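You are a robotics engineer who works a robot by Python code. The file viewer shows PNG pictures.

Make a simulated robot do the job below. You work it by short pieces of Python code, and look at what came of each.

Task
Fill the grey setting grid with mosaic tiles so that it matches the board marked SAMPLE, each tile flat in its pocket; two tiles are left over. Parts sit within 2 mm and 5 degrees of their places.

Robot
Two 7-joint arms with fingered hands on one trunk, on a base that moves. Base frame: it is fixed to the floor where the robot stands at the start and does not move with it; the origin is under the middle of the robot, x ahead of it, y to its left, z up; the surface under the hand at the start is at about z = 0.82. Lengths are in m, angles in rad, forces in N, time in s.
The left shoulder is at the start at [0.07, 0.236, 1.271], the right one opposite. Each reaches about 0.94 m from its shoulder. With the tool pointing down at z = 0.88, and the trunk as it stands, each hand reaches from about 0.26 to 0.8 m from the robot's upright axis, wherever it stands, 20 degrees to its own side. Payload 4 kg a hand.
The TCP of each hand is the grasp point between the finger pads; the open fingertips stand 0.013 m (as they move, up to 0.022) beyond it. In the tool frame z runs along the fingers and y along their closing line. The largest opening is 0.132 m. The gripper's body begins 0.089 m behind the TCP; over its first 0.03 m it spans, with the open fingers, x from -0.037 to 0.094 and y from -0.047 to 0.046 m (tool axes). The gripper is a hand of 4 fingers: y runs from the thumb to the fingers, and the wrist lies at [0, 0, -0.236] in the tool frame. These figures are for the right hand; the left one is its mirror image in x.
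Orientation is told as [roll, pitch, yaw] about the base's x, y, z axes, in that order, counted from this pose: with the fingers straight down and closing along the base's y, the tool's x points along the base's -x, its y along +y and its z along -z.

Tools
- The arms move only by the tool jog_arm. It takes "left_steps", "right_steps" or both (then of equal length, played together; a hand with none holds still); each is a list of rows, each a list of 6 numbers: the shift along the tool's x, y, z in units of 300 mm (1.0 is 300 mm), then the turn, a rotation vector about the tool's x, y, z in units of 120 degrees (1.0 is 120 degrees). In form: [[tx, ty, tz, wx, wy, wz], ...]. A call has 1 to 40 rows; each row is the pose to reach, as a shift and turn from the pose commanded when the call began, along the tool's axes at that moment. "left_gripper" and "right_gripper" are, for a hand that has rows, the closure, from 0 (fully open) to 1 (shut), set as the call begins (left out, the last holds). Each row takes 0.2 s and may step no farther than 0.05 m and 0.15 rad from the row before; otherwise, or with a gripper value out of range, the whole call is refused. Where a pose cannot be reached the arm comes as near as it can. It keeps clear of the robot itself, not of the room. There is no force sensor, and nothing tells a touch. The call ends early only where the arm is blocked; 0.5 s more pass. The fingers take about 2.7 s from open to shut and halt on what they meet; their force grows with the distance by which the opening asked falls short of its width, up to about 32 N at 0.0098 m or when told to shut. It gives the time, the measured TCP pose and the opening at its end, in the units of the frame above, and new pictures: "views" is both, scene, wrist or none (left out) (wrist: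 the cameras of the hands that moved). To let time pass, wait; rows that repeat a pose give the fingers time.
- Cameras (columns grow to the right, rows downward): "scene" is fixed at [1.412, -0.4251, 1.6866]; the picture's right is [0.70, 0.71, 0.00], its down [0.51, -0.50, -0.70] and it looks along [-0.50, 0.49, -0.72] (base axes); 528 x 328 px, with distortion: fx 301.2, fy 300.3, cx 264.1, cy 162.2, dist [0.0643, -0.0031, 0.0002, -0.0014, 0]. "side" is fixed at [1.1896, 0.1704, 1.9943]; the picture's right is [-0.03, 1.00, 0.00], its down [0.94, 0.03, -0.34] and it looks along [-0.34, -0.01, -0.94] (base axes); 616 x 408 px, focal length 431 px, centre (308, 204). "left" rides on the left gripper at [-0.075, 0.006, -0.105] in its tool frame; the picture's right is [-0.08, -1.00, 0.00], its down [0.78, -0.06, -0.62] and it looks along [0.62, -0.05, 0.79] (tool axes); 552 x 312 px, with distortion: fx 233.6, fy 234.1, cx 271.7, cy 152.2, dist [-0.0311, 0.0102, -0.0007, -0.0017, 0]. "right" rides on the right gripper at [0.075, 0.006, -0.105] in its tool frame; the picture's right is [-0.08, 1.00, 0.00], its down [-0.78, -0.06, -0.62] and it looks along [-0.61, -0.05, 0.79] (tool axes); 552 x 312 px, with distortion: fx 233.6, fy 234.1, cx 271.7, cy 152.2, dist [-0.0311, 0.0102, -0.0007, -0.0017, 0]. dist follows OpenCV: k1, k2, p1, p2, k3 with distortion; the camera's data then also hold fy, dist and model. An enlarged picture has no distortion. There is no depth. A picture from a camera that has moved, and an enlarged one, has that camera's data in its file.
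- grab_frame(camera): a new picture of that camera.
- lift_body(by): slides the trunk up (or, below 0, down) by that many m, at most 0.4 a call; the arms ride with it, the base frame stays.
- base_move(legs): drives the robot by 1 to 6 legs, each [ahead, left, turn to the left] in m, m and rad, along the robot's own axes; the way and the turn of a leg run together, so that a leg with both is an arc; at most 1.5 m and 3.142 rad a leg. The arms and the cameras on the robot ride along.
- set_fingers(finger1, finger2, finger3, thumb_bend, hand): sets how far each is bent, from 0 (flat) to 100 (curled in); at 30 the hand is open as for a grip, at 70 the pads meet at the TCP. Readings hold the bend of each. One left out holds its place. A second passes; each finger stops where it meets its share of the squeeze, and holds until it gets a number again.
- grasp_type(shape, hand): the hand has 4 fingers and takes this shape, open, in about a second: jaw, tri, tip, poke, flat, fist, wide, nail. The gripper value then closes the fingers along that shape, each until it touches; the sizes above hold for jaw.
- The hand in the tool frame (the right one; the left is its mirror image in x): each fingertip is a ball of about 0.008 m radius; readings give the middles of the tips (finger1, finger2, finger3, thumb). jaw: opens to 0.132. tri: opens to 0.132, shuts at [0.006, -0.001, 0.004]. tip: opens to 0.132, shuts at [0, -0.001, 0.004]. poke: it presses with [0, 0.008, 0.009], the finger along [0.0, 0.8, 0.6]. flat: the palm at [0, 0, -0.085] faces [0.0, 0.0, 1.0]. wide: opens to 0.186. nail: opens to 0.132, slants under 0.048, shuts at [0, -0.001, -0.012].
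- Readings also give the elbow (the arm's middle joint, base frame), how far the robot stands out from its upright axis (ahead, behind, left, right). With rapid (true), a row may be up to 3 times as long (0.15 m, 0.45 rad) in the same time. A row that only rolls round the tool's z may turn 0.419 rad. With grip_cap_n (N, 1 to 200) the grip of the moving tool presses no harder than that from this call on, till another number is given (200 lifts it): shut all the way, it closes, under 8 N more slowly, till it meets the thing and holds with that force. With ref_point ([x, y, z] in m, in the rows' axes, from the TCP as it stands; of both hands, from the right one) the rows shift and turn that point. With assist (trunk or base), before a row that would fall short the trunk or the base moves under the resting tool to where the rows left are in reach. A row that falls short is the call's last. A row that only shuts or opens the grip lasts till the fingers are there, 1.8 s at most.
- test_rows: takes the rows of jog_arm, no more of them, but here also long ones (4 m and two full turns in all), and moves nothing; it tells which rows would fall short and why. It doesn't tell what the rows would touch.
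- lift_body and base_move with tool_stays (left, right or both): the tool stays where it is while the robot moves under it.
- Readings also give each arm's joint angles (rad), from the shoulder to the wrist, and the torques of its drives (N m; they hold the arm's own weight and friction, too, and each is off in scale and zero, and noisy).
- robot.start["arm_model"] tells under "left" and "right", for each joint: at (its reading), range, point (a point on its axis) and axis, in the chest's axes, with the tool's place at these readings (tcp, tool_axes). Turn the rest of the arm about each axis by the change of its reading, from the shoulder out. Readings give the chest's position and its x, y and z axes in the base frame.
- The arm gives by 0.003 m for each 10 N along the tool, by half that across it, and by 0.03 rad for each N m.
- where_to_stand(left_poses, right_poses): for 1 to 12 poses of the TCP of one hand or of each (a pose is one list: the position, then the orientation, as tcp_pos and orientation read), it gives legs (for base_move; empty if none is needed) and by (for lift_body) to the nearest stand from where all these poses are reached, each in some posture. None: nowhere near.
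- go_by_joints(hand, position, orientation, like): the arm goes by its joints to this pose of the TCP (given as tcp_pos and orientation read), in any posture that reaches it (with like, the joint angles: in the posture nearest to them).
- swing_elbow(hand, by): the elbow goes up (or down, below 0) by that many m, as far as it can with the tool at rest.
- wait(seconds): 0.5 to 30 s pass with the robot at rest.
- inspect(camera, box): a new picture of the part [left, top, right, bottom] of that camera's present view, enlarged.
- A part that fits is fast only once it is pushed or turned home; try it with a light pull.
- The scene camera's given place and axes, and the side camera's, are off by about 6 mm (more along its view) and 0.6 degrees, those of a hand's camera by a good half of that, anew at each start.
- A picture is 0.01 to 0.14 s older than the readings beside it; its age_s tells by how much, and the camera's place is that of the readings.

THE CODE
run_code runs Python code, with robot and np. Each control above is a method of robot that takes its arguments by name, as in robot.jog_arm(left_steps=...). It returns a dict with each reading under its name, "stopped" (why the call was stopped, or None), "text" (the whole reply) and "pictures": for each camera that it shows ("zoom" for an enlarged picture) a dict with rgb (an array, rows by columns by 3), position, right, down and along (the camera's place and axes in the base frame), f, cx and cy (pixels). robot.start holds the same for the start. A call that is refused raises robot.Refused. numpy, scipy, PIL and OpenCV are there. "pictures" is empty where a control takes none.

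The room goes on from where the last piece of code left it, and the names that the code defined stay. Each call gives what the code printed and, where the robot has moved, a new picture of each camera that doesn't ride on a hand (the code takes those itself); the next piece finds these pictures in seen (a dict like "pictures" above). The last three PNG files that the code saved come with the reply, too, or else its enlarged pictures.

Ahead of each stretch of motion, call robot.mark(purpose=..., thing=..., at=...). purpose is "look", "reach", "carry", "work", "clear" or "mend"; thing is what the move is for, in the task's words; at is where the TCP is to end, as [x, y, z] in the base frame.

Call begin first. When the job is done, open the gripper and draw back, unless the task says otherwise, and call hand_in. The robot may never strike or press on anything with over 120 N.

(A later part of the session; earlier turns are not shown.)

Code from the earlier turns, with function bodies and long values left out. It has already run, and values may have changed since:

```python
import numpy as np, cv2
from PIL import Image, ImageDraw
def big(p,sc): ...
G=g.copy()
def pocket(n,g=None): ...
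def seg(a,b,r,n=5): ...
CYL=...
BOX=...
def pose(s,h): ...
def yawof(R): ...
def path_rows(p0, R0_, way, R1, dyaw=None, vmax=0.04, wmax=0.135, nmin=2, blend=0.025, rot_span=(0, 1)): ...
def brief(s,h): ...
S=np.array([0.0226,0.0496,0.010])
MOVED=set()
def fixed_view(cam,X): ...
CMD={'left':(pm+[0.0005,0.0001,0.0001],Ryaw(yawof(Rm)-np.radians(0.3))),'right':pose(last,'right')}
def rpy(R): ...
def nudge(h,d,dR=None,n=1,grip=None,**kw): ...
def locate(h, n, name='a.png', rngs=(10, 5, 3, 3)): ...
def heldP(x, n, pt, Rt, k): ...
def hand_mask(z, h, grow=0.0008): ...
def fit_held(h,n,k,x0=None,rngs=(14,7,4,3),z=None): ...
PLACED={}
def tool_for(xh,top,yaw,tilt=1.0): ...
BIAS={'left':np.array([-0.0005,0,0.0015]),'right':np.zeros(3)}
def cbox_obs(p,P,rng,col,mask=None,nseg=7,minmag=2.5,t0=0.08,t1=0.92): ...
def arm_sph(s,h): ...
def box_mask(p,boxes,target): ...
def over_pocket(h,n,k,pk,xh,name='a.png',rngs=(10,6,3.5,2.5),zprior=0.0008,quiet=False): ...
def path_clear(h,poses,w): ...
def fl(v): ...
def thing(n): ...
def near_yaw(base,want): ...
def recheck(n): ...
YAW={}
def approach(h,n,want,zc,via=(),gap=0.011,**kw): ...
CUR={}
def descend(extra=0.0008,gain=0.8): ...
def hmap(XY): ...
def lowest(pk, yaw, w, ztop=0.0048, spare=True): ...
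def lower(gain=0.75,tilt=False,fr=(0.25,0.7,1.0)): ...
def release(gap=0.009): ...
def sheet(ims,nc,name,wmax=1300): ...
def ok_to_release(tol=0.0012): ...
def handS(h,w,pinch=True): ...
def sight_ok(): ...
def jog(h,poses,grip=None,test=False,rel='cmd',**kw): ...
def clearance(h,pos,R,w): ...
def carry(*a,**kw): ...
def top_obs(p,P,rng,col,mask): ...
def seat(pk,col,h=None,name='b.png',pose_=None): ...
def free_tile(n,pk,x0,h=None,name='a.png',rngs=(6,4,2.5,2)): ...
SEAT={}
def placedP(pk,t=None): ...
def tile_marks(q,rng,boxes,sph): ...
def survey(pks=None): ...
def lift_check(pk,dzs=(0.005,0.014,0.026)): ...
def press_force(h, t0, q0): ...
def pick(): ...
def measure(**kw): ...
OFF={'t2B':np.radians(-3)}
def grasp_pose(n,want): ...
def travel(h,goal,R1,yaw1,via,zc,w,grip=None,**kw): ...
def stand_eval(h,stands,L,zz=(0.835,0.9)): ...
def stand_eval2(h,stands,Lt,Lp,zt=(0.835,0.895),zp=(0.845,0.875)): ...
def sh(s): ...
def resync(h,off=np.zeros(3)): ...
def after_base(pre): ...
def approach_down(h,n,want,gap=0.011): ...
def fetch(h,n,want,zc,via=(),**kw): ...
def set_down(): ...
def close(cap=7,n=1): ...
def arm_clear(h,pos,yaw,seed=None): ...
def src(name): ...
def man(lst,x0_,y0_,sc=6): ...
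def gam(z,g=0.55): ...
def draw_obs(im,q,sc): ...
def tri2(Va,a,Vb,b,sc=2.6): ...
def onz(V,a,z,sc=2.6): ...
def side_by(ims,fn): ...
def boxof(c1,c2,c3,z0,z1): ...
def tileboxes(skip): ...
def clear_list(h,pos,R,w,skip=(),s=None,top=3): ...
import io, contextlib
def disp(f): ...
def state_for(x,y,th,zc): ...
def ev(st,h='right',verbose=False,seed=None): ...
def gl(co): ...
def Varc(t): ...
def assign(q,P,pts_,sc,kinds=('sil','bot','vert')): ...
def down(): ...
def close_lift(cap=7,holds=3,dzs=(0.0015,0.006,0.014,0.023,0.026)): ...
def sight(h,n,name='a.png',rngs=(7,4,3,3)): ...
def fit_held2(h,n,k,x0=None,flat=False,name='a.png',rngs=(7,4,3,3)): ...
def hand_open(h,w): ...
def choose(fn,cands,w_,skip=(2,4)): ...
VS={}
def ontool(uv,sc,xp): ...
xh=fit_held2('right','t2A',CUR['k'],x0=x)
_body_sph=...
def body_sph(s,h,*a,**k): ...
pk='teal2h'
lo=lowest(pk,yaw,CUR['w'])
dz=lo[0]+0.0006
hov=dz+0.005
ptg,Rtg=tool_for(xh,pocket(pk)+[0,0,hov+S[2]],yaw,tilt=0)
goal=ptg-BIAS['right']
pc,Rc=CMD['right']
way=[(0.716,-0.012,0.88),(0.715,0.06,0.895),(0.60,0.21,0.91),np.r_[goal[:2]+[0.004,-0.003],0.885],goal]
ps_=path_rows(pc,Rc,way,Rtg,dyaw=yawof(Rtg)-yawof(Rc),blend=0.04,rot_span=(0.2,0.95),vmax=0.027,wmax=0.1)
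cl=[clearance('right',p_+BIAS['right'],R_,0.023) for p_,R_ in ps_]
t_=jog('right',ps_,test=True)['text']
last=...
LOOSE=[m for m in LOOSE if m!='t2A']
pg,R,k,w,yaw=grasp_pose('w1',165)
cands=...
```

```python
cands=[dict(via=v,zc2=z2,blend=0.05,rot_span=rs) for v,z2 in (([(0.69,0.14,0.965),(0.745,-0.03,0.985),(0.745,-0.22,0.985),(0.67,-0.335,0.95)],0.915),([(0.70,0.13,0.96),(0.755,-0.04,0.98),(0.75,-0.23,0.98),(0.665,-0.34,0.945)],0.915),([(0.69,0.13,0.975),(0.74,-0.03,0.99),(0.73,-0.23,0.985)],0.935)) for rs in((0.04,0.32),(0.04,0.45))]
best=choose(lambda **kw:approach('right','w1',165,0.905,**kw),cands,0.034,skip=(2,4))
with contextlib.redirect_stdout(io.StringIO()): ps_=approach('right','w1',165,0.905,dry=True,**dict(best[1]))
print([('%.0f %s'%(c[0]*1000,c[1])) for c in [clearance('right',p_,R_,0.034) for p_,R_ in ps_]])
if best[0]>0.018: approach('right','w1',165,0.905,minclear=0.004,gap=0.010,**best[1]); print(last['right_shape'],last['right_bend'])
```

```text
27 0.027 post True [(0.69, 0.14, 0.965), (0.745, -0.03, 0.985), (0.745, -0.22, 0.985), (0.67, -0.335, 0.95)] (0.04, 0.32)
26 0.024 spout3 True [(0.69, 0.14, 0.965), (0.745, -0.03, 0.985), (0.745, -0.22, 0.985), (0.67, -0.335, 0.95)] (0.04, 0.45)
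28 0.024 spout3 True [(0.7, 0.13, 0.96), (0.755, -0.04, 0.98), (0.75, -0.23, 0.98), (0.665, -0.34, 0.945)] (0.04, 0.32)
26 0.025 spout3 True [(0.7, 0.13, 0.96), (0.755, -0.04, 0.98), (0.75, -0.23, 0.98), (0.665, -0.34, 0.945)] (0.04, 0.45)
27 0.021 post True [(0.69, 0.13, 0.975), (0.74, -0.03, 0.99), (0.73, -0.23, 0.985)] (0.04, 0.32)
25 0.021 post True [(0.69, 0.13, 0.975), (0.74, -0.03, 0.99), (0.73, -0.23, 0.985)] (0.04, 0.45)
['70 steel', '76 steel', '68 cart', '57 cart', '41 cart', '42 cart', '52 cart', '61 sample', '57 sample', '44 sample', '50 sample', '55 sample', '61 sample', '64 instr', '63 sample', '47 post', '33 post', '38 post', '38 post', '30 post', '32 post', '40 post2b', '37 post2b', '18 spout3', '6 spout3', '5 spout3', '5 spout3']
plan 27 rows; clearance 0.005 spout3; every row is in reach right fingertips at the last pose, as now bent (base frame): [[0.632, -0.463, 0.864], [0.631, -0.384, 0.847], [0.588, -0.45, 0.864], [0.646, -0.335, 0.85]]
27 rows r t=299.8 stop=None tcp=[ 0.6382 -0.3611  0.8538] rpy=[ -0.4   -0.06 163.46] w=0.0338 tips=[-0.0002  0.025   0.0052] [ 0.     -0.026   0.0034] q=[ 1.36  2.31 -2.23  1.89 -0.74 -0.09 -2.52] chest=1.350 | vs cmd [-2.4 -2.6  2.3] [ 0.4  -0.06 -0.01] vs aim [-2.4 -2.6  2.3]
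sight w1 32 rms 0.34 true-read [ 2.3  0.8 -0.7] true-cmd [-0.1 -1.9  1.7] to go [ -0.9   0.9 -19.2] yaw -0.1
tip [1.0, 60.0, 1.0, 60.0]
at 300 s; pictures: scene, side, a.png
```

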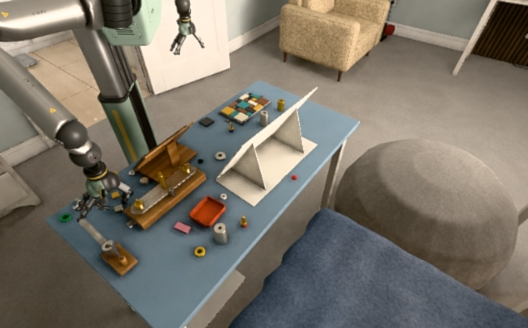

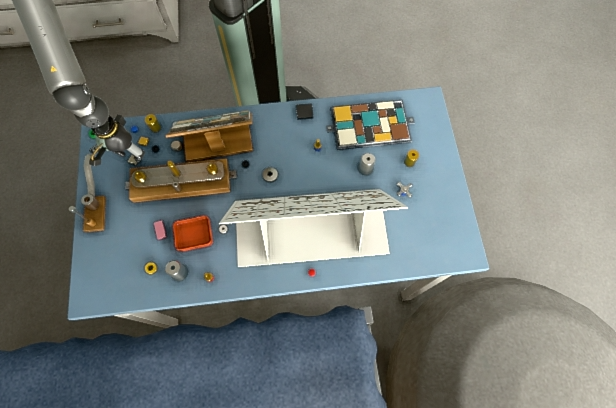

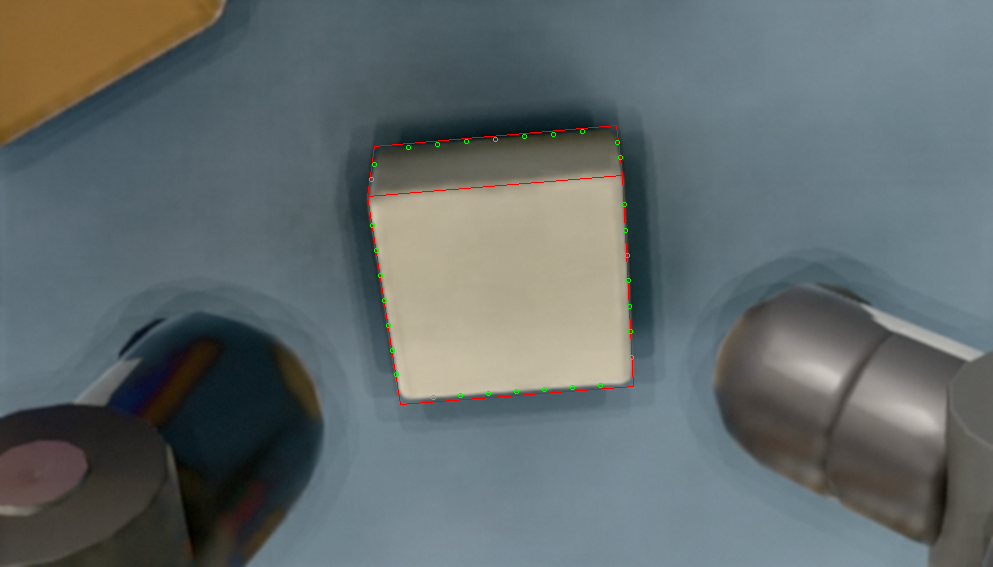

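```python
h='right'; t0=np.array(last[h+'_joint torques']); descend(extra=0.0005,gain=0.7); print(press_force(h,t0,None)); x=fit_held2('right','w1',CUR['k'],flat=True,x0=np.r_[0,-0.0005,0.0053,0,0,0.02])
q2=fixed_view('scene',np.array((0.61,-0.42,0.86))); big(gam(q2,0.8),1.8).save('b.png')
```

```text
4 rows r t=300.8 stop=None tcp=[ 0.6382 -0.3614  0.8339] rpy=[ -0.29  -0.06 163.46] w=0.0339 tips=[-0.0002  0.025   0.0052] [ 0.     -0.026   0.0034] q=[ 1.4   2.27 -2.31  1.85 -0.7  -0.1  -2.52] chest=1.350 | vs cmd [-1.7 -3.5  2.1] [ 0.29 -0.03  0.06] vs aim [-1.7 -3.5  2.1]
  height over table 14.4 dtorque [ 1.47 -2.34 -2.78  1.14 -0.09  0.26  0.03]
14.785973504027275
in hand mm [-0.87 -0.71  4.75] deg [ 0.    0.14 -1.3 ] n 34 rms 0.38
at 301 s; pictures: scene, side, a.png, b.png
```

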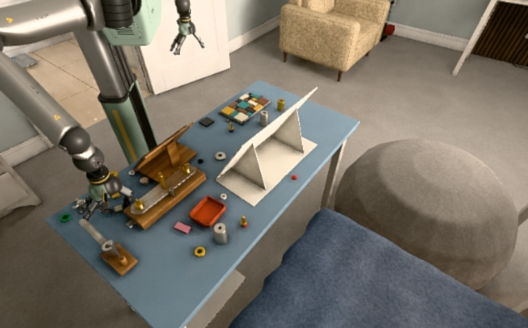

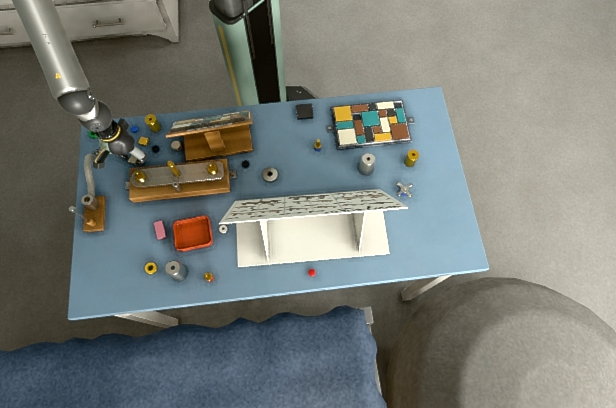

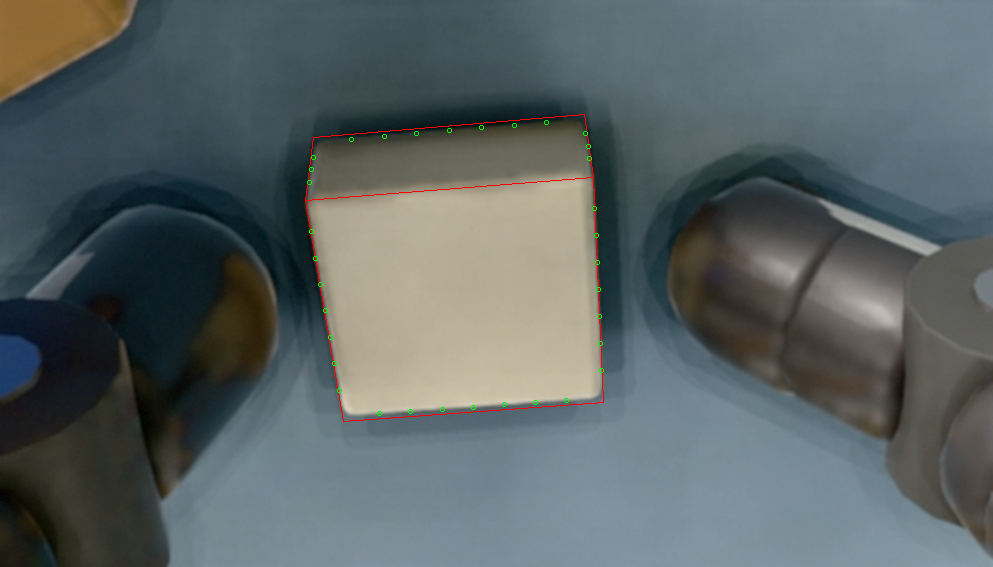

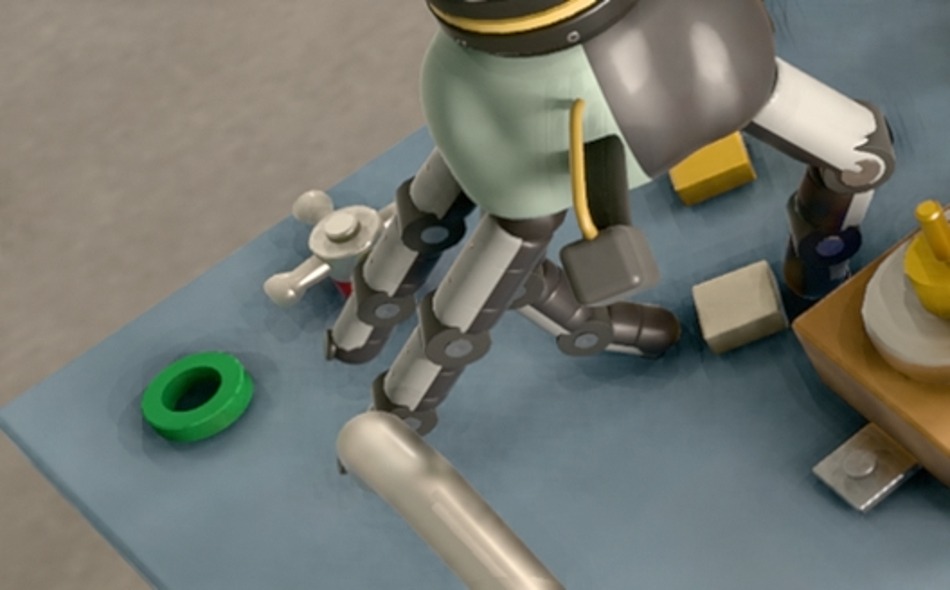

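```python
robot.mark(purpose='carry',thing=thing('w1'),at=fl(pocket('white1')+[0,0,0.018]))
r=nudge('right',[0,0,0],n=1,grip=1.0,grip_cap_n=4); tp=np.array(r['right_fingertips']); print(r['right_bend'],tp[1,1]-tp[3,1]); MOVED.add('w1')
if tp[1,1]-tp[3,1]<0.0395:
    pc,Rc=CMD['right']; r=jog('right',[(pc+[0,0,z_],Rc) for z_ in(0,0.001,0.005,0.013,0.022,0.026)]); print(r['right_bend'])
xh=fit_held2('right','w1',CUR['k'],x0=x)
```

```text
1 rows r t=301.5 stop=None tcp=[ 0.6389 -0.3587  0.8335] rpy=[ -0.4   -0.06 163.58] w=0.0255 tips=[-0.0005  0.0196  0.0045] [ 0.0003 -0.0215  0.0036] q=[ 1.4   2.27 -2.31  1.85 -0.7  -0.1  -2.52] chest=1.350 | vs cmd [-1.  -0.8  1.7] [ 0.4  -0.06  0.17] vs aim [-1.  -0.8  1.7]
[1.0, 63.0, 1.0, 62.0] 0.0411
in hand mm [-0.15  0.28  4.6 ] deg [-0.33  0.77 -1.33] n 27 rms 0.2
at 302 s; pictures: scene, side, a.png
```

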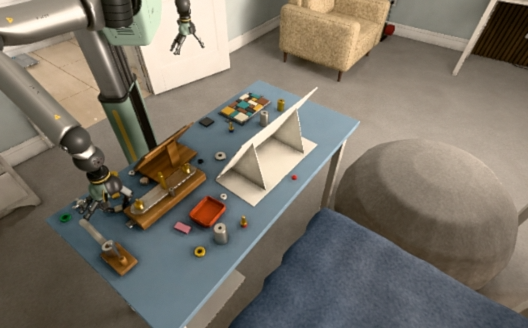

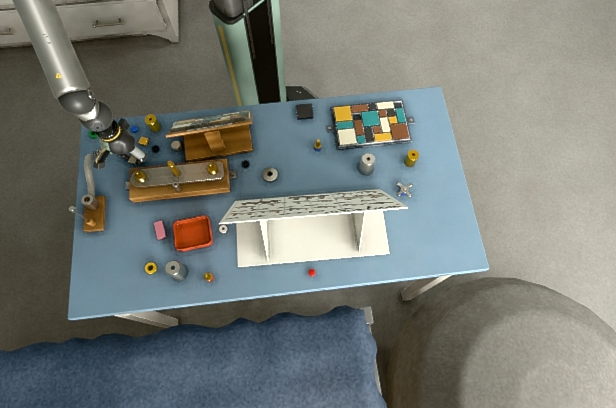

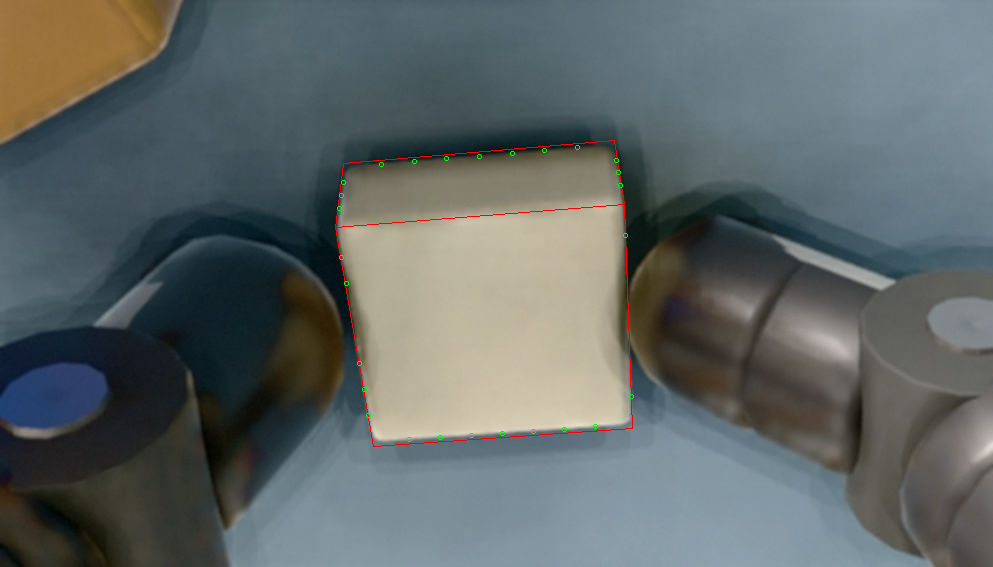

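```python
pc,Rc=CMD['right']; r=jog('right',[(pc+[0,0,z_],Rc) for z_ in(0.0003,0.0006,0.0006)],1.0); tp=np.array(r['right_fingertips']); print(r['right_bend'],tp[1,1]-tp[3,1])
if tp[1,1]-tp[3,1]<0.0390:
    pc,Rc=CMD['right']; r=jog('right',[(pc+[0,0,z_],Rc) for z_ in(0.0015,0.006,0.014,0.022,0.026)]); print(r['right_bend'])
xh=fit_held2('right','w1',CUR['k'],x0=xh)
```

```text
3 rows r t=302.7 stop=None tcp=[ 0.6386 -0.3592  0.835 ] rpy=[ -0.46  -0.11 163.58] w=0.0193 tips=[0.0002 0.017  0.005 ] [-0.0009 -0.0191  0.0037] q=[ 1.4   2.27 -2.3   1.85 -0.7  -0.1  -2.52] chest=1.350 | vs cmd [-1.3 -1.3  2.6] [ 0.47 -0.02  0.17] vs aim [-1.3 -1.3  2.6]
[11.0, 64.0, 11.0, 64.0] 0.0361
5 rows r t=304.9 stop=None tcp=[ 0.6386 -0.3587  0.8597] rpy=[ -0.29   0.   163.46] w=0.0199 tips=[0.0002 0.017  0.005 ] [ 0.0001 -0.0184  0.0033] q=[ 1.34  2.31 -2.21  1.91 -0.75 -0.09 -2.51] chest=1.348 | vs cmd [-1.3 -0.8  1.3] [ 0.27 -0.08  0.06] vs aim [-1.3 -0.8  1.3]
[18.0, 64.0, 10.0, 64.0]
in hand mm [-0.25 -0.31  4.94] deg [-0.94  0.39 -1.56] n 19 rms 0.1
at 305 s; pictures: scene, side, a.png
```

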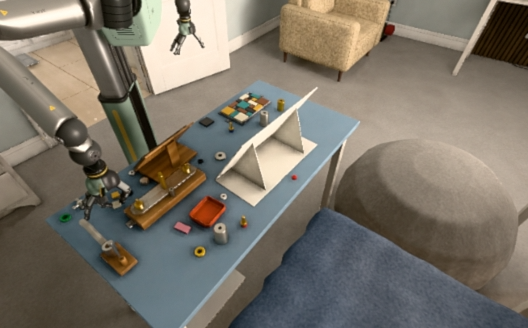

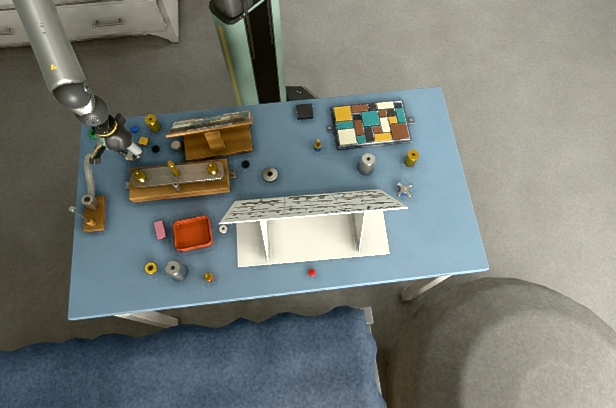

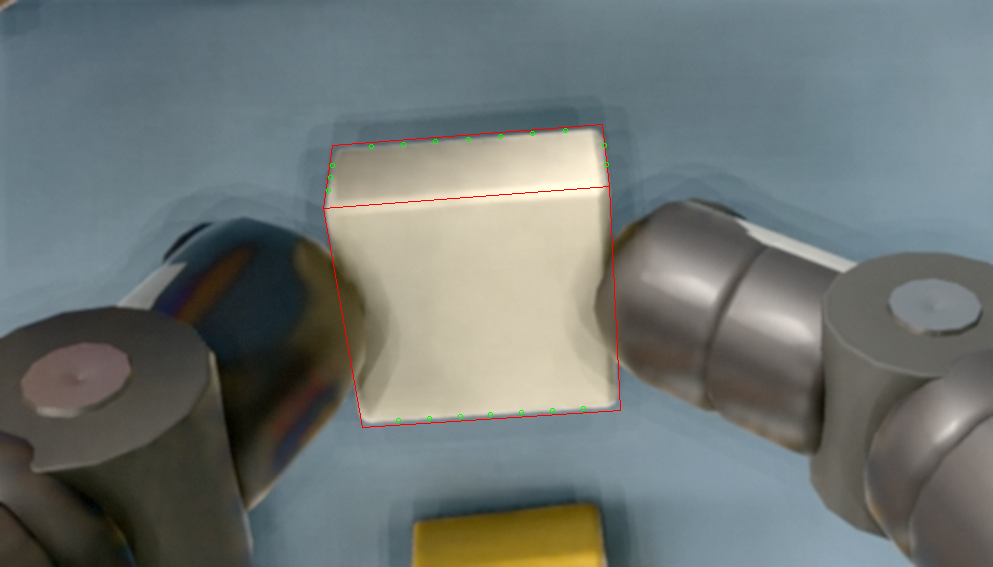

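```python
CUR['xh0']=xh; BIAS['right']=np.array([-0.002,-0.001,0.0045])
cands=[dict(via=v,xh=xh,zc2=0.895,blend=0.05,rot_span=rs) for v in ([(0.67,-0.335,0.955),(0.745,-0.22,0.985),(0.745,-0.03,0.985),(0.685,0.14,0.965)],[(0.665,-0.34,0.95),(0.75,-0.23,0.985),(0.75,-0.04,0.98),(0.69,0.13,0.96)]) for rs in((0.62,0.96),(0.55,0.96))]
best=choose(lambda **kw:carry('white1',98.8,0.915,**kw),cands,0.023,skip=(4,3))
with contextlib.redirect_stdout(io.StringIO()): ps_=carry('white1',98.8,0.915,dry=True,**dict(best[1]))
print([('%.0f %s'%(c[0]*1000,c[1])) for c in [clearance('right',p_,R_,0.023) for p_,R_ in ps_]])
if best[0]>0.018: carry('white1',98.8,0.915,minclear=0.002,**best[1])
```

```text
29 0.030 post True [(0.67, -0.335, 0.955), (0.745, -0.22, 0.985), (0.745, -0.03, 0.985), (0.685, 0.14, 0.965)] (0.62, 0.96)
29 0.030 post True [(0.67, -0.335, 0.955), (0.745, -0.22, 0.985), (0.745, -0.03, 0.985), (0.685, 0.14, 0.965)] (0.55, 0.96)
29 0.031 post True [(0.665, -0.34, 0.95), (0.75, -0.23, 0.985), (0.75, -0.04, 0.98), (0.69, 0.13, 0.96)] (0.62, 0.96)
29 0.030 sample True [(0.665, -0.34, 0.95), (0.75, -0.23, 0.985), (0.75, -0.04, 0.98), (0.69, 0.13, 0.96)] (0.55, 0.96)
['6 spout3', '9 spout3', '31 spout3', '39 post2b', '42 post2b', '41 post', '35 post', '44 post', '40 post', '32 post', '33 post', '47 post', '64 instr', '60 instr', '60 sample', '55 sample', '50 sample', '38 sample', '46 sample', '53 sample', '52 cart', '40 cart', '41 cart', '60 cart', '81 steel', '93 steel', '99 steel', '95 steel', '94 steel']
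lowest [ 4.  -8.8] release at 4.6
plan 29 rows; clearance 0.006 spout3; every row is in reach right fingertips at the last pose, as now bent (base frame): [[0.387, 0.272, 0.857], [0.452, 0.304, 0.851], [0.374, 0.317, 0.86], [0.488, 0.309, 0.853]]
29 rows r t=311.8 stop=None tcp=[0.4715 0.3083 0.8551] rpy=[-0.06 -0.17 97.4 ] w=0.0204 tips=[0.0002 0.017  0.005 ] [ 0.0001 -0.0184  0.0033] q=[ 1.43  0.25 -1.99  1.8  -1.15 -0.24  0.67] chest=1.350 | vs cmd [0.4 1.9 3.5] [ 0.18 -0.03  0.12] vs aim [0.4 1.9 3.5]
held [-0.07 -0.53  5.21] [-0.5 -0.4 -0.5] obs [(18, 0.2), (2, 0.6), (9, 0.6), (5, 0.5), (68, 0.4)] true-cmd [-0.5  0.2  4.1] true-read [-0.9 -1.6  0.6]
  bottom vs pocket (grid axes) mm [1.79 0.92 8.93] yaw -1.04 tilt [ 0.5 -0.5]
at 312 s; pictures: scene, side, a.png
```

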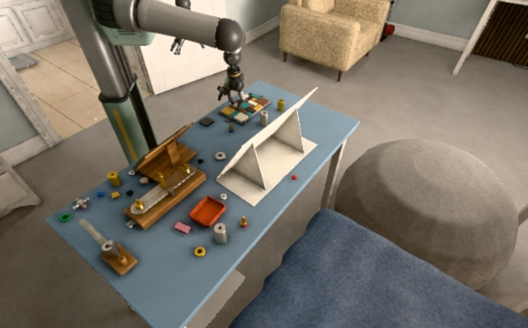

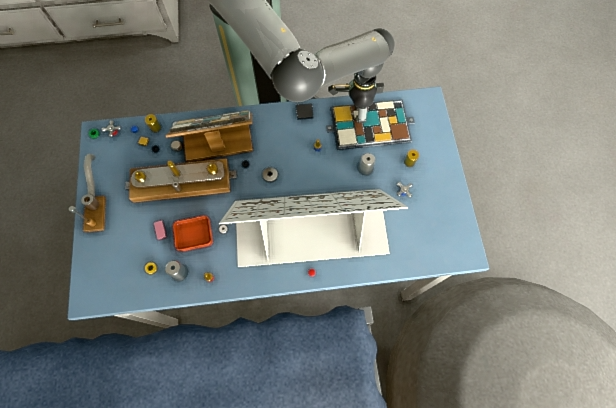

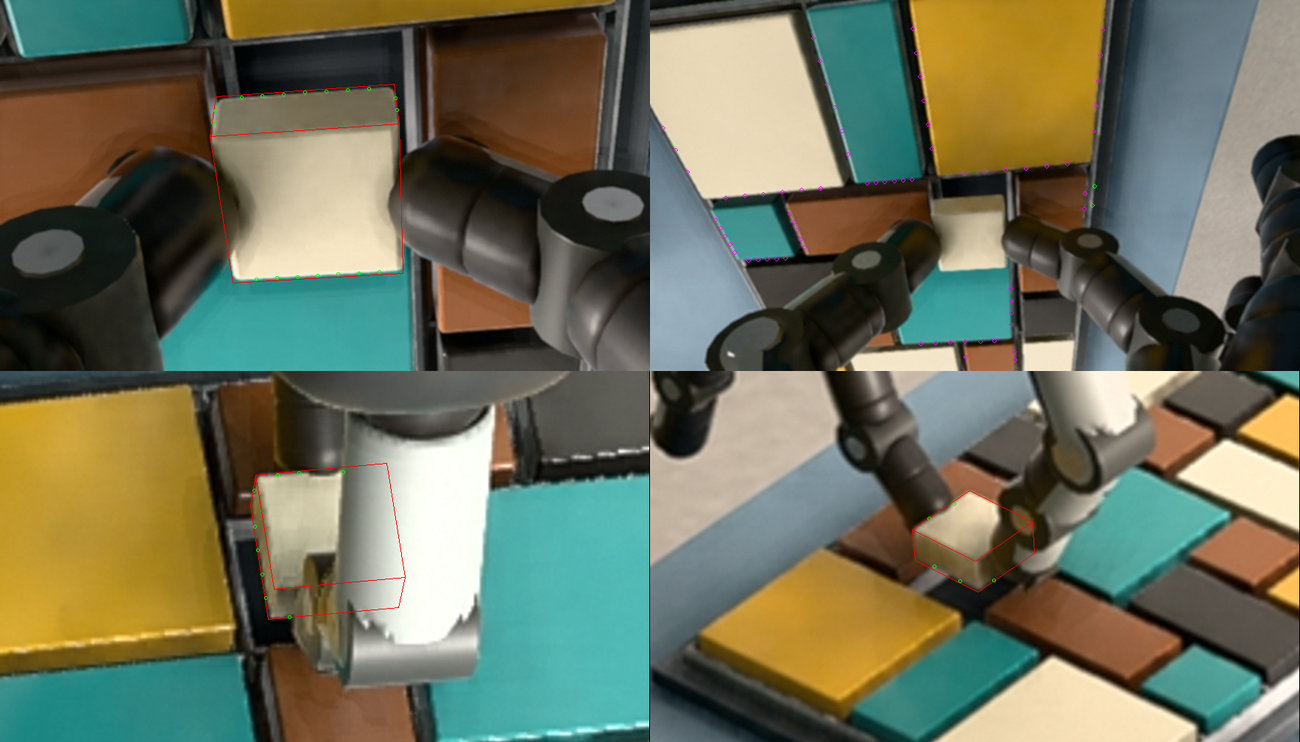

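```python
CUR.pop('adj',None); set_down()
```

```text
3 rows r t=312.9 stop=None tcp=[0.469  0.3053 0.852 ] rpy=[ 0.   -0.06 98.49] w=0.0204 tips=[0.0002 0.017  0.005 ] [ 0.0001 -0.0184  0.0033] q=[ 1.42  0.25 -2.    1.8  -1.14 -0.25  0.65] chest=1.350 | vs cmd [-0.9 -0.2  5.2] [0.06 0.01 0.16] vs aim [-0.9 -0.2  5.2]
held [-0.03 -0.58  5.26] [-0.3 -0.9 -0.4] obs [(18, 0.2), (2, 0.8), (9, 0.6), (7, 0.4), (66, 0.4)] true-cmd [-0.9 -1.2  5.3] true-read [ 0.  -0.9  0.1]
  bottom vs pocket (grid axes) mm [-0.01 -1.08  5.29] yaw -0.16 tilt [ 0.3 -0.9]
1 rows r t=314.6 stop=None tcp=[0.469  0.3053 0.852 ] rpy=[ 0.   -0.06 98.38] w=0.0310 tips=[0.0005 0.0241 0.0052] [ 0.0003 -0.0249  0.0039] q=[ 1.42  0.25 -2.    1.8  -1.14 -0.25  0.65] chest=1.350 | vs cmd [-0.9 -0.2  5.2] [0.06 0.01 0.05] vs aim [-0.9 -0.2  5.2]
seat white1 flat fit mm [0.24 0.41] yaw 0.0 res 0.21 | free z 0.07 tilt [ 0.9 -0.9] res 0.19 [5, 4, 20]
at 315 s; pictures: scene, side, a.png, b.png
```

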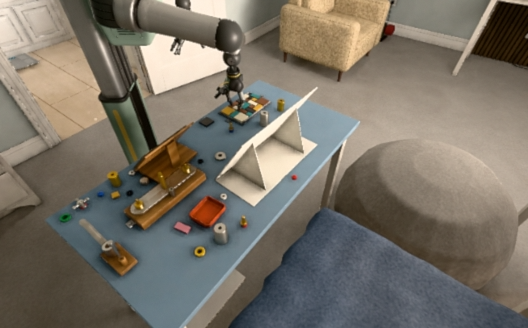

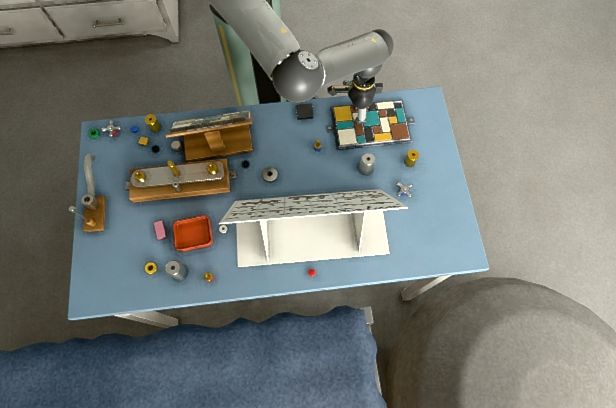

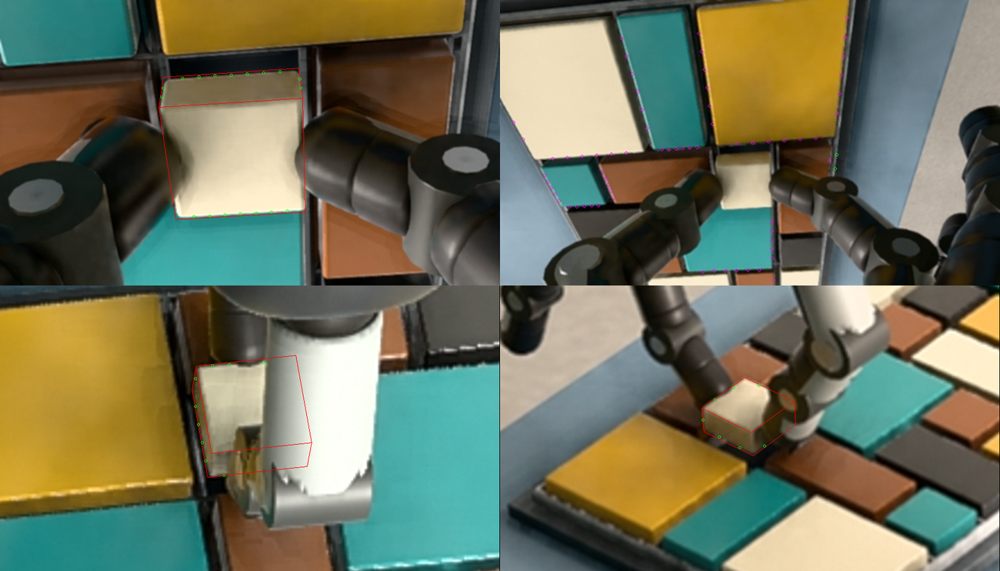

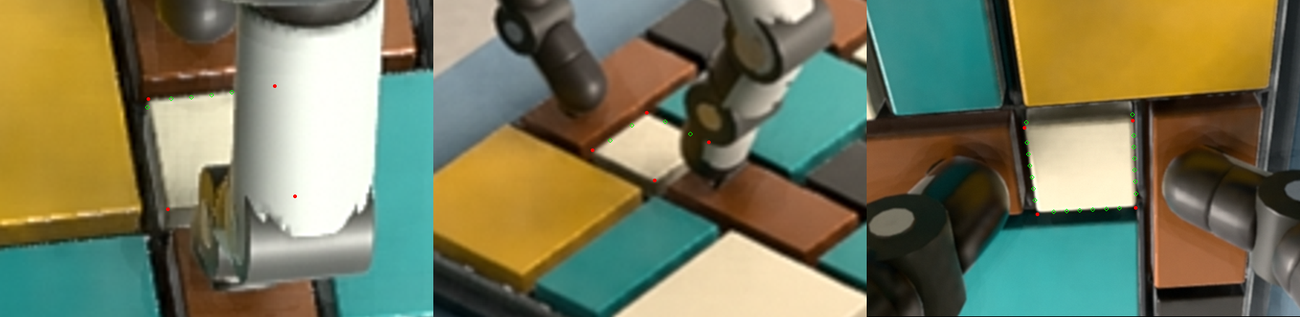

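```python
SEAT['white1']=np.array([0.0002,0.0003,0]); LOOSE=[m for m in LOOSE if m!='w1']; recheck('y1A')
for c_ in('side','scene'):
    q=fixed_view(c_,np.array((0.575,-0.255,0.885))); VS[c_+'3']=q; im=big(gam(q,0.8),2.4); draw_obs(im,q,2.4); im.save('a.png' if c_=='side' else 'b.png')
```

```text
recheck y1A 18 0.2 [0.  0.  0.3]
at 315 s; pictures: a.png, b.png
```

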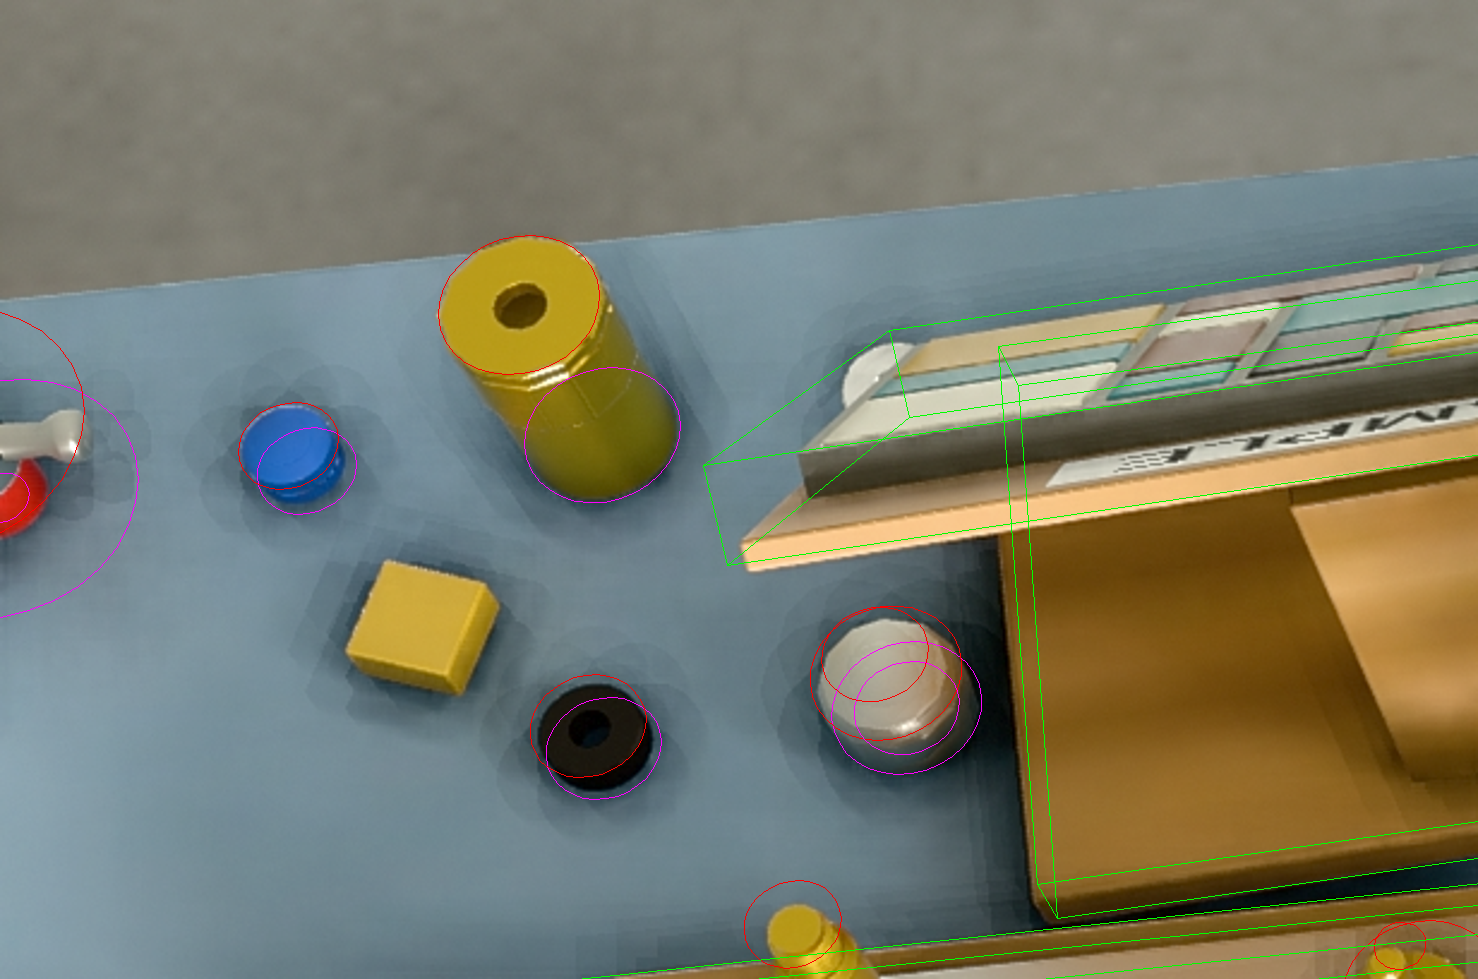

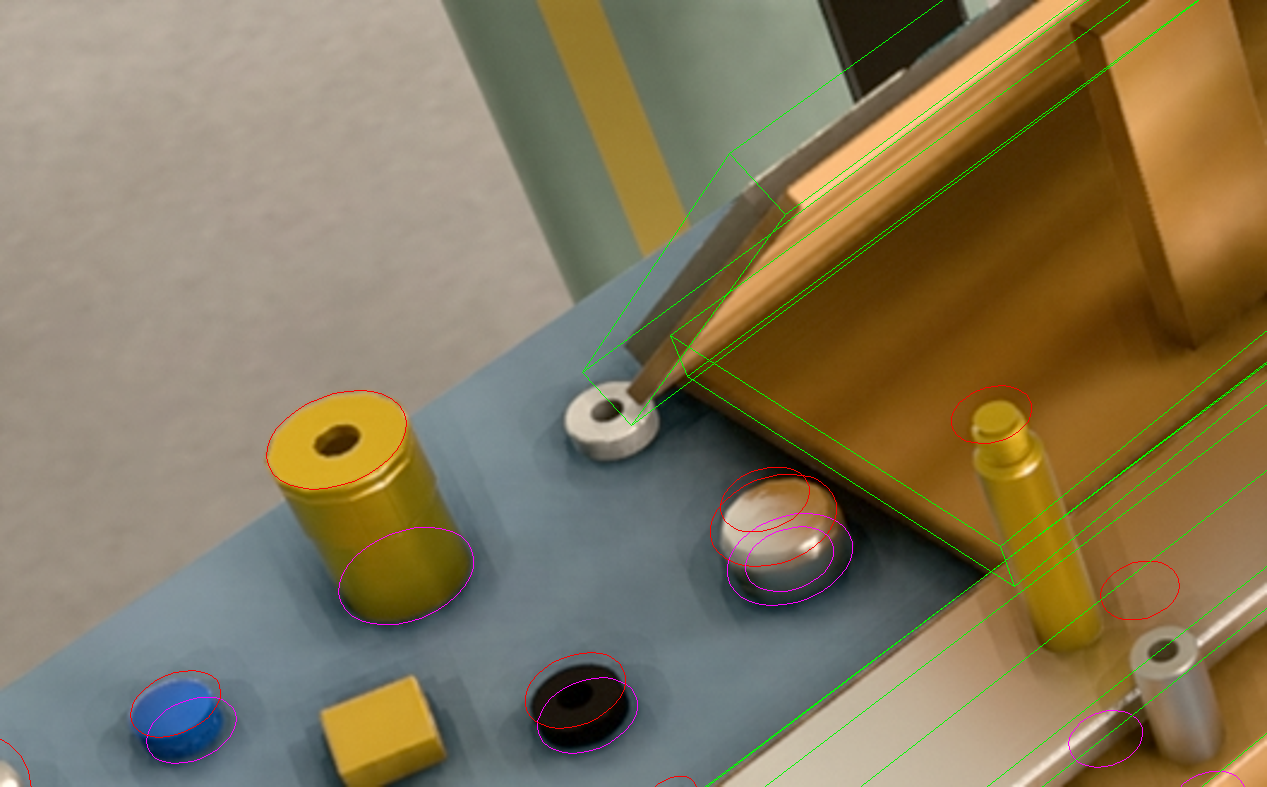

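```python
cR,e_=tri2(VS['side3'],(749,572),VS['scene3'],(801,207),2.4); print(cR,e_,tri2(VS['side3'],(880,665),VS['scene3'],(776,510),2.4))
c_,R_,hs_=BOX['sample']; a0=(np.array([0.5888,0.0083,0.9704])-c_)@R_; a1=(cR-c_)@R_; print(a0,a1,hs_)
BOX['sample']=(c_+R_[:,0]*(a0[0]+a1[0])/2+R_[:,2]*-0.001,R_,np.array([(a1[0]-a0[0])/2+0.001,hs_[1],hs_[2]+0.001]))
CYL['dome2']=(*CYL['dome2'][:2],0.013,0.839)
_handS=globals().get('_handS',handS); HALF=[False]
def handS(h,w):
    s=_handS(h,w)
    if not HALF[0] or h!='right': return s
    s=np.r_[s[:20],s[38:44]]; m=(s[:,2]>0.009); s[m,2]=0.0055; s[m,3]=0.0095; ex=[]
    for sx in(0.023,-0.023): ex+=seg([sx,0.03,-0.09],[sx,0.062,-0.042],0.0115,4)+seg([sx,0.062,-0.042],[sx,0.073,-0.018],0.0105,3)+seg([sx,0.073,-0.018],[sx,0.073,0.005],0.009,3)+[[sx,0.080,0.011,0.004]]
    return np.r_[s,ex]
HALF[0]=True
for o_ in (0,2,4,6):
    OFF['y1A']=np.radians(o_); pg,R,k,w,yaw=grasp_pose('y1A',-12); print(o_,clear_list('right',pg,R,0.033,skip=('y1A',),top=5))
OFF['y1A']=np.radians(3); pg,R,k,w,yaw=grasp_pose('y1A',-12); print(arm_clear('right',pg,yaw))
BIAS['right']=np.array([-0.001,-0.002,0.002])
cands=[dict(via=v,zc2=z2,blend=0.05,rot_span=rs) for v,z2 in (([(0.67,0.13,0.965),(0.745,-0.04,0.985),(0.745,-0.24,0.985),(0.69,-0.36,0.955),(0.60,-0.36,0.905)],0.885),([(0.67,0.13,0.965),(0.745,-0.04,0.985),(0.74,-0.25,0.985),(0.665,-0.36,0.95)],0.895)) for rs in((0.04,0.4),(0.04,0.6))]
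best=choose(lambda **kw:approach('right','y1A',-12,0.905,**kw),cands,0.034,skip=(2,4))
with contextlib.redirect_stdout(io.StringIO()): ps_=approach('right','y1A',-12,0.905,dry=True,**dict(best[1]))
print([('%.0f %s'%(c[0]*1000,c[1])) for c in [clearance('right',p_,R_,0.034) for p_,R_ in ps_]])
```

```text
[ 0.6397 -0.217   0.971 ] 0.8 (array([ 0.5904, -0.2368,  0.8401]), np.float64(1.2))
[-0.117   0.0936 -0.0083] [ 0.1139  0.0962 -0.0107] [0.1176 0.0952 0.0093]
0 ['-0 ring2 [0, 30, -1]', '7 dome [23, 80, 11]', '9 dome2 [23, 80, 11]', '13 cap [0, -30, -1]', '23 sample [23, 73, -18]']
2 ['0 ring2 [0, 30, -1]', '9 dome [23, 80, 11]', '11 dome2 [23, 80, 11]', '14 cap [0, -30, -1]', '21 sample [23, 73, -18]']
4 ['1 ring2 [0, 30, -1]', '11 dome [23, 80, 11]', '14 dome2 [23, 80, 11]', '15 cap [0, -30, -1]', '21 sample [23, 73, -18]']
6 ['2 ring2 [0, 30, -1]', '12 dome [-23, 80, 11]', '15 dome2 [-23, 80, 11]', '16 cap [0, -30, -1]', '20 sample [23, 73, -18]']
(array([-0.2 ,  1.85, -1.69,  2.03,  0.31, -0.16,  0.92]), np.float64(0.0), np.float64(0.48), (np.float64(0.10474852727099247), 'sample'))
33 0.015 post True [(0.67, 0.13, 0.965), (0.745, -0.04, 0.985), (0.745, -0.24, 0.985), (0.69, -0.36, 0.955), (0.6, -0.36, 0.905)] (0.04, 0.4)
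28 0.015 post True [(0.67, 0.13, 0.965), (0.745, -0.04, 0.985), (0.745, -0.24, 0.985), (0.69, -0.36, 0.955), (0.6, -0.36, 0.905)] (0.04, 0.6)
33 0.013 post True [(0.67, 0.13, 0.965), (0.745, -0.04, 0.985), (0.74, -0.25, 0.985), (0.665, -0.36, 0.95)] (0.04, 0.4)
28 0.013 post True [(0.67, 0.13, 0.965), (0.745, -0.04, 0.985), (0.74, -0.25, 0.985), (0.665, -0.36, 0.95)] (0.04, 0.6)
['93 steel', '98 steel', '93 steel', '73 cart', '52 cart', '52 cart', '59 cart', '68 cart', '76 cart', '91 sample', '90 sample', '87 instr', '77 instr', '64 instr', '57 instr', '54 instr', '48 post', '45 post', '44 post', '25 post', '15 post', '39 post', '29 post2b', '42 post2b', '36 sample', '19 sample', '14 dome2', '10 dome']
at 315 s; pictures: scene, side
```

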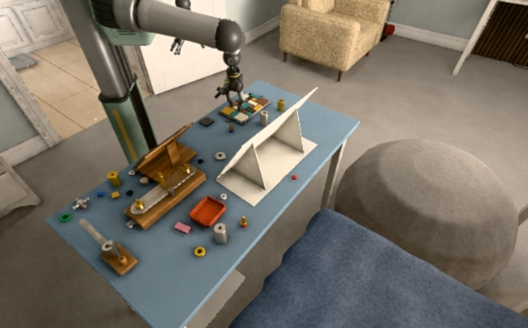

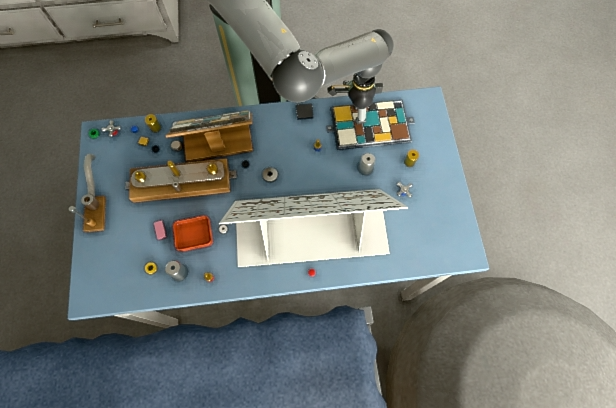

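```python
cands=[dict(via=v,zc2=0.885,blend=0.05,rot_span=(0.04,0.65)) for v in ([(0.67,0.13,0.965),(0.745,-0.04,0.985),(0.76,-0.27,0.985),(0.69,-0.37,0.96),(0.60,-0.362,0.905)],[(0.67,0.13,0.965),(0.745,-0.04,0.988),(0.745,-0.29,0.988),(0.67,-0.37,0.955),(0.595,-0.36,0.905)])]
best=choose(lambda **kw:approach('right','y1A',-12,0.905,**kw),cands,0.034,skip=(2,4))
with contextlib.redirect_stdout(io.StringIO()): ps_=approach('right','y1A',-12,0.905,dry=True,**dict(best[1]))
print([('%.0f %s'%(c[0]*1000,c[1])) for c in [clearance('right',p_,R_,0.034) for p_,R_ in ps_]])
if best[0]>0.02:
    robot.mark(purpose='reach',thing=thing('y1A'),at=fl(pg))
    r=robot.set_fingers(finger1=31,finger3=31,finger2=60,thumb_bend=60,hand='right'); last=r; print(r['right_bend'],r['right_fingertips'])
    t_=jog('right',ps_,test=True)['text']; assert 'every row' in t_ and max(abs(r['right_bend'][i]-31) for i in(0,2))<8
    r=jog('right',ps_,grip_cap_n=7); YAW['right']=yaw; print(r['right_bend'],r['right_fingertips'])
    CUR.update(h='right',n='y1A',k=k,w=w,pg=pg,R=R); sight('right','y1A')
    q2=fixed_view('scene',np.array((0.58,-0.29,0.87))); big(gam(q2,0.8),1.8).save('b.png')
```

```text
29 0.028 post True [(0.67, 0.13, 0.965), (0.745, -0.04, 0.985), (0.76, -0.27, 0.985), (0.69, -0.37, 0.96), (0.6, -0.362, 0.905)] (0.04, 0.65)
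29 0.027 post True [(0.67, 0.13, 0.965), (0.745, -0.04, 0.988), (0.745, -0.29, 0.988), (0.67, -0.37, 0.955), (0.595, -0.36, 0.905)] (0.04, 0.65)
['93 steel', '98 steel', '94 steel', '75 cart', '53 cart', '52 cart', '58 cart', '68 cart', '75 cart', '90 cart', '90 instr', '85 instr', '80 instr', '76 instr', '67 instr', '61 instr', '59 post', '51 post', '59 post', '46 post', '31 post', '33 post', '44 post2b', '29 post2b', '44 post2', '36 sample', '19 sample', '14 dome2', '10 dome']
[13.0, 60.0, 16.0, 60.0] [[0.0226, 0.0889, -0.002], [0.0005, 0.0241, 0.0052], [-0.0235, 0.0869, -0.0007], [0.0002, -0.0262, 0.0046]]
Traceback (most recent call last):
  File "code175", line 8, in <module>
    t_=jog('right',ps_,test=True)['text']; assert 'every row' in t_ and max(abs(r['right_bend'][i]-31) for i in(0,2))<8
                                                  ^^^^^^^^^^^^^^^^^^^^^^^^^^^^^^^^^^^^^^^^^^^^^^^^^^^^^^^^^^^^^^^^^^^^^
AssertionError
at 316 s; pictures: scene, side
```

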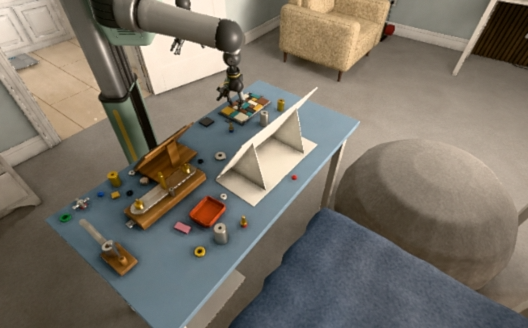

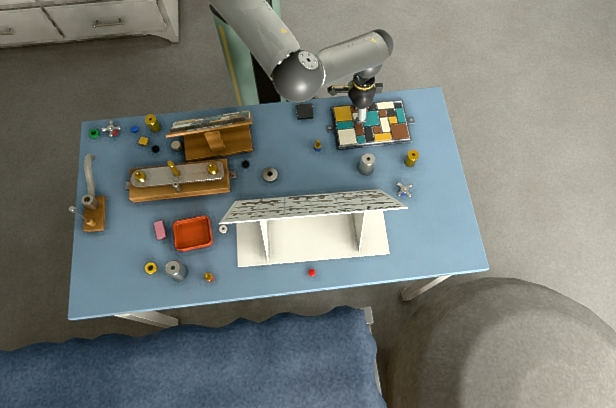

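```python
r=robot.grab_frame(camera='right'); print({k_:r[k_] for k_ in r if k_ in('time','right_bend','right_fingertips','right_shape')})
HALF[0]=False; print([('%.0f %s'%(c[0]*1000,c[1])) for c in [clearance('right',p_,R_,0.034) for p_,R_ in ps_]]); HALF[0]=True
print([p_.round(3).tolist() for p_,_ in ps_[-6:]])
```

```text
{}
['93 steel', '98 steel', '94 steel', '72 cart', '49 cart', '47 cart', '53 cart', '64 cart', '87 cart', '90 sample', '87 instr', '82 instr', '77 instr', '75 instr', '76 instr', '67 instr', '55 post', '47 post', '55 post', '56 post', '45 post', '32 post', '37 post', '37 sample', '26 sample', '10 sample', '-7 sample', '-3 sample', '-1 sample']
[[0.656, -0.366, 0.939], [0.623, -0.363, 0.919], [0.593, -0.353, 0.898], [0.579, -0.339, 0.878], [0.578, -0.338, 0.86], [0.578, -0.338, 0.853]]
at 316 s; pictures: none, as the robot has not moved
```

```python
pc,Rc=CMD['right']; wp=np.array([0.61,-0.364,0.912])
way=[np.r_[pc[:2],0.905],(0.67,0.13,0.965),(0.745,-0.04,0.985),(0.76,-0.27,0.985),(0.69,-0.372,0.96),wp]
ps_=path_rows(pc,Rc,way,R,dyaw=yaw-yawof(Rc),blend=0.05,rot_span=(0.04,0.68))
HALF[0]=False; cl=[clearance('right',p_,R_,0.034) for p_,R_ in ps_]; HALF[0]=True; t_=jog('right',ps_,test=True)['text']; print(len(ps_),min(cl),t_[:40])
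assert min(cl)[0]>0.02 and 'every row' in t_
r=jog('right',ps_,grip_cap_n=10); YAW['right']=yaw; print(r['right_bend'],r['right_fingertips'])
```

```text
27 (np.float64(0.023711116269270284), 'sample') every row is in reach
right fingertips a
27 rows r t=322.2 stop=None tcp=[ 0.6078 -0.366   0.9138] rpy=[ 0.17 -0.11 -8.82] w=0.1006 tips=[0.0005 0.0241 0.0052] [ 0.0002 -0.0262  0.0046] q=[ 1.08  2.4  -2.08  2.06 -0.66 -0.03  0.54] chest=1.350 | vs cmd [-2.2 -2.   1.8] [ 0.15 -0.14  0.28] vs aim [-2.2 -2.   1.8]
[16.0, 60.0, 18.0, 60.0] [[0.0233, 0.0866, -0.0002], [0.0005, 0.0241, 0.0052], [-0.0234, 0.0841, 0.0017], [0.0002, -0.0262, 0.0046]]
at 322 s; pictures: scene, side
```

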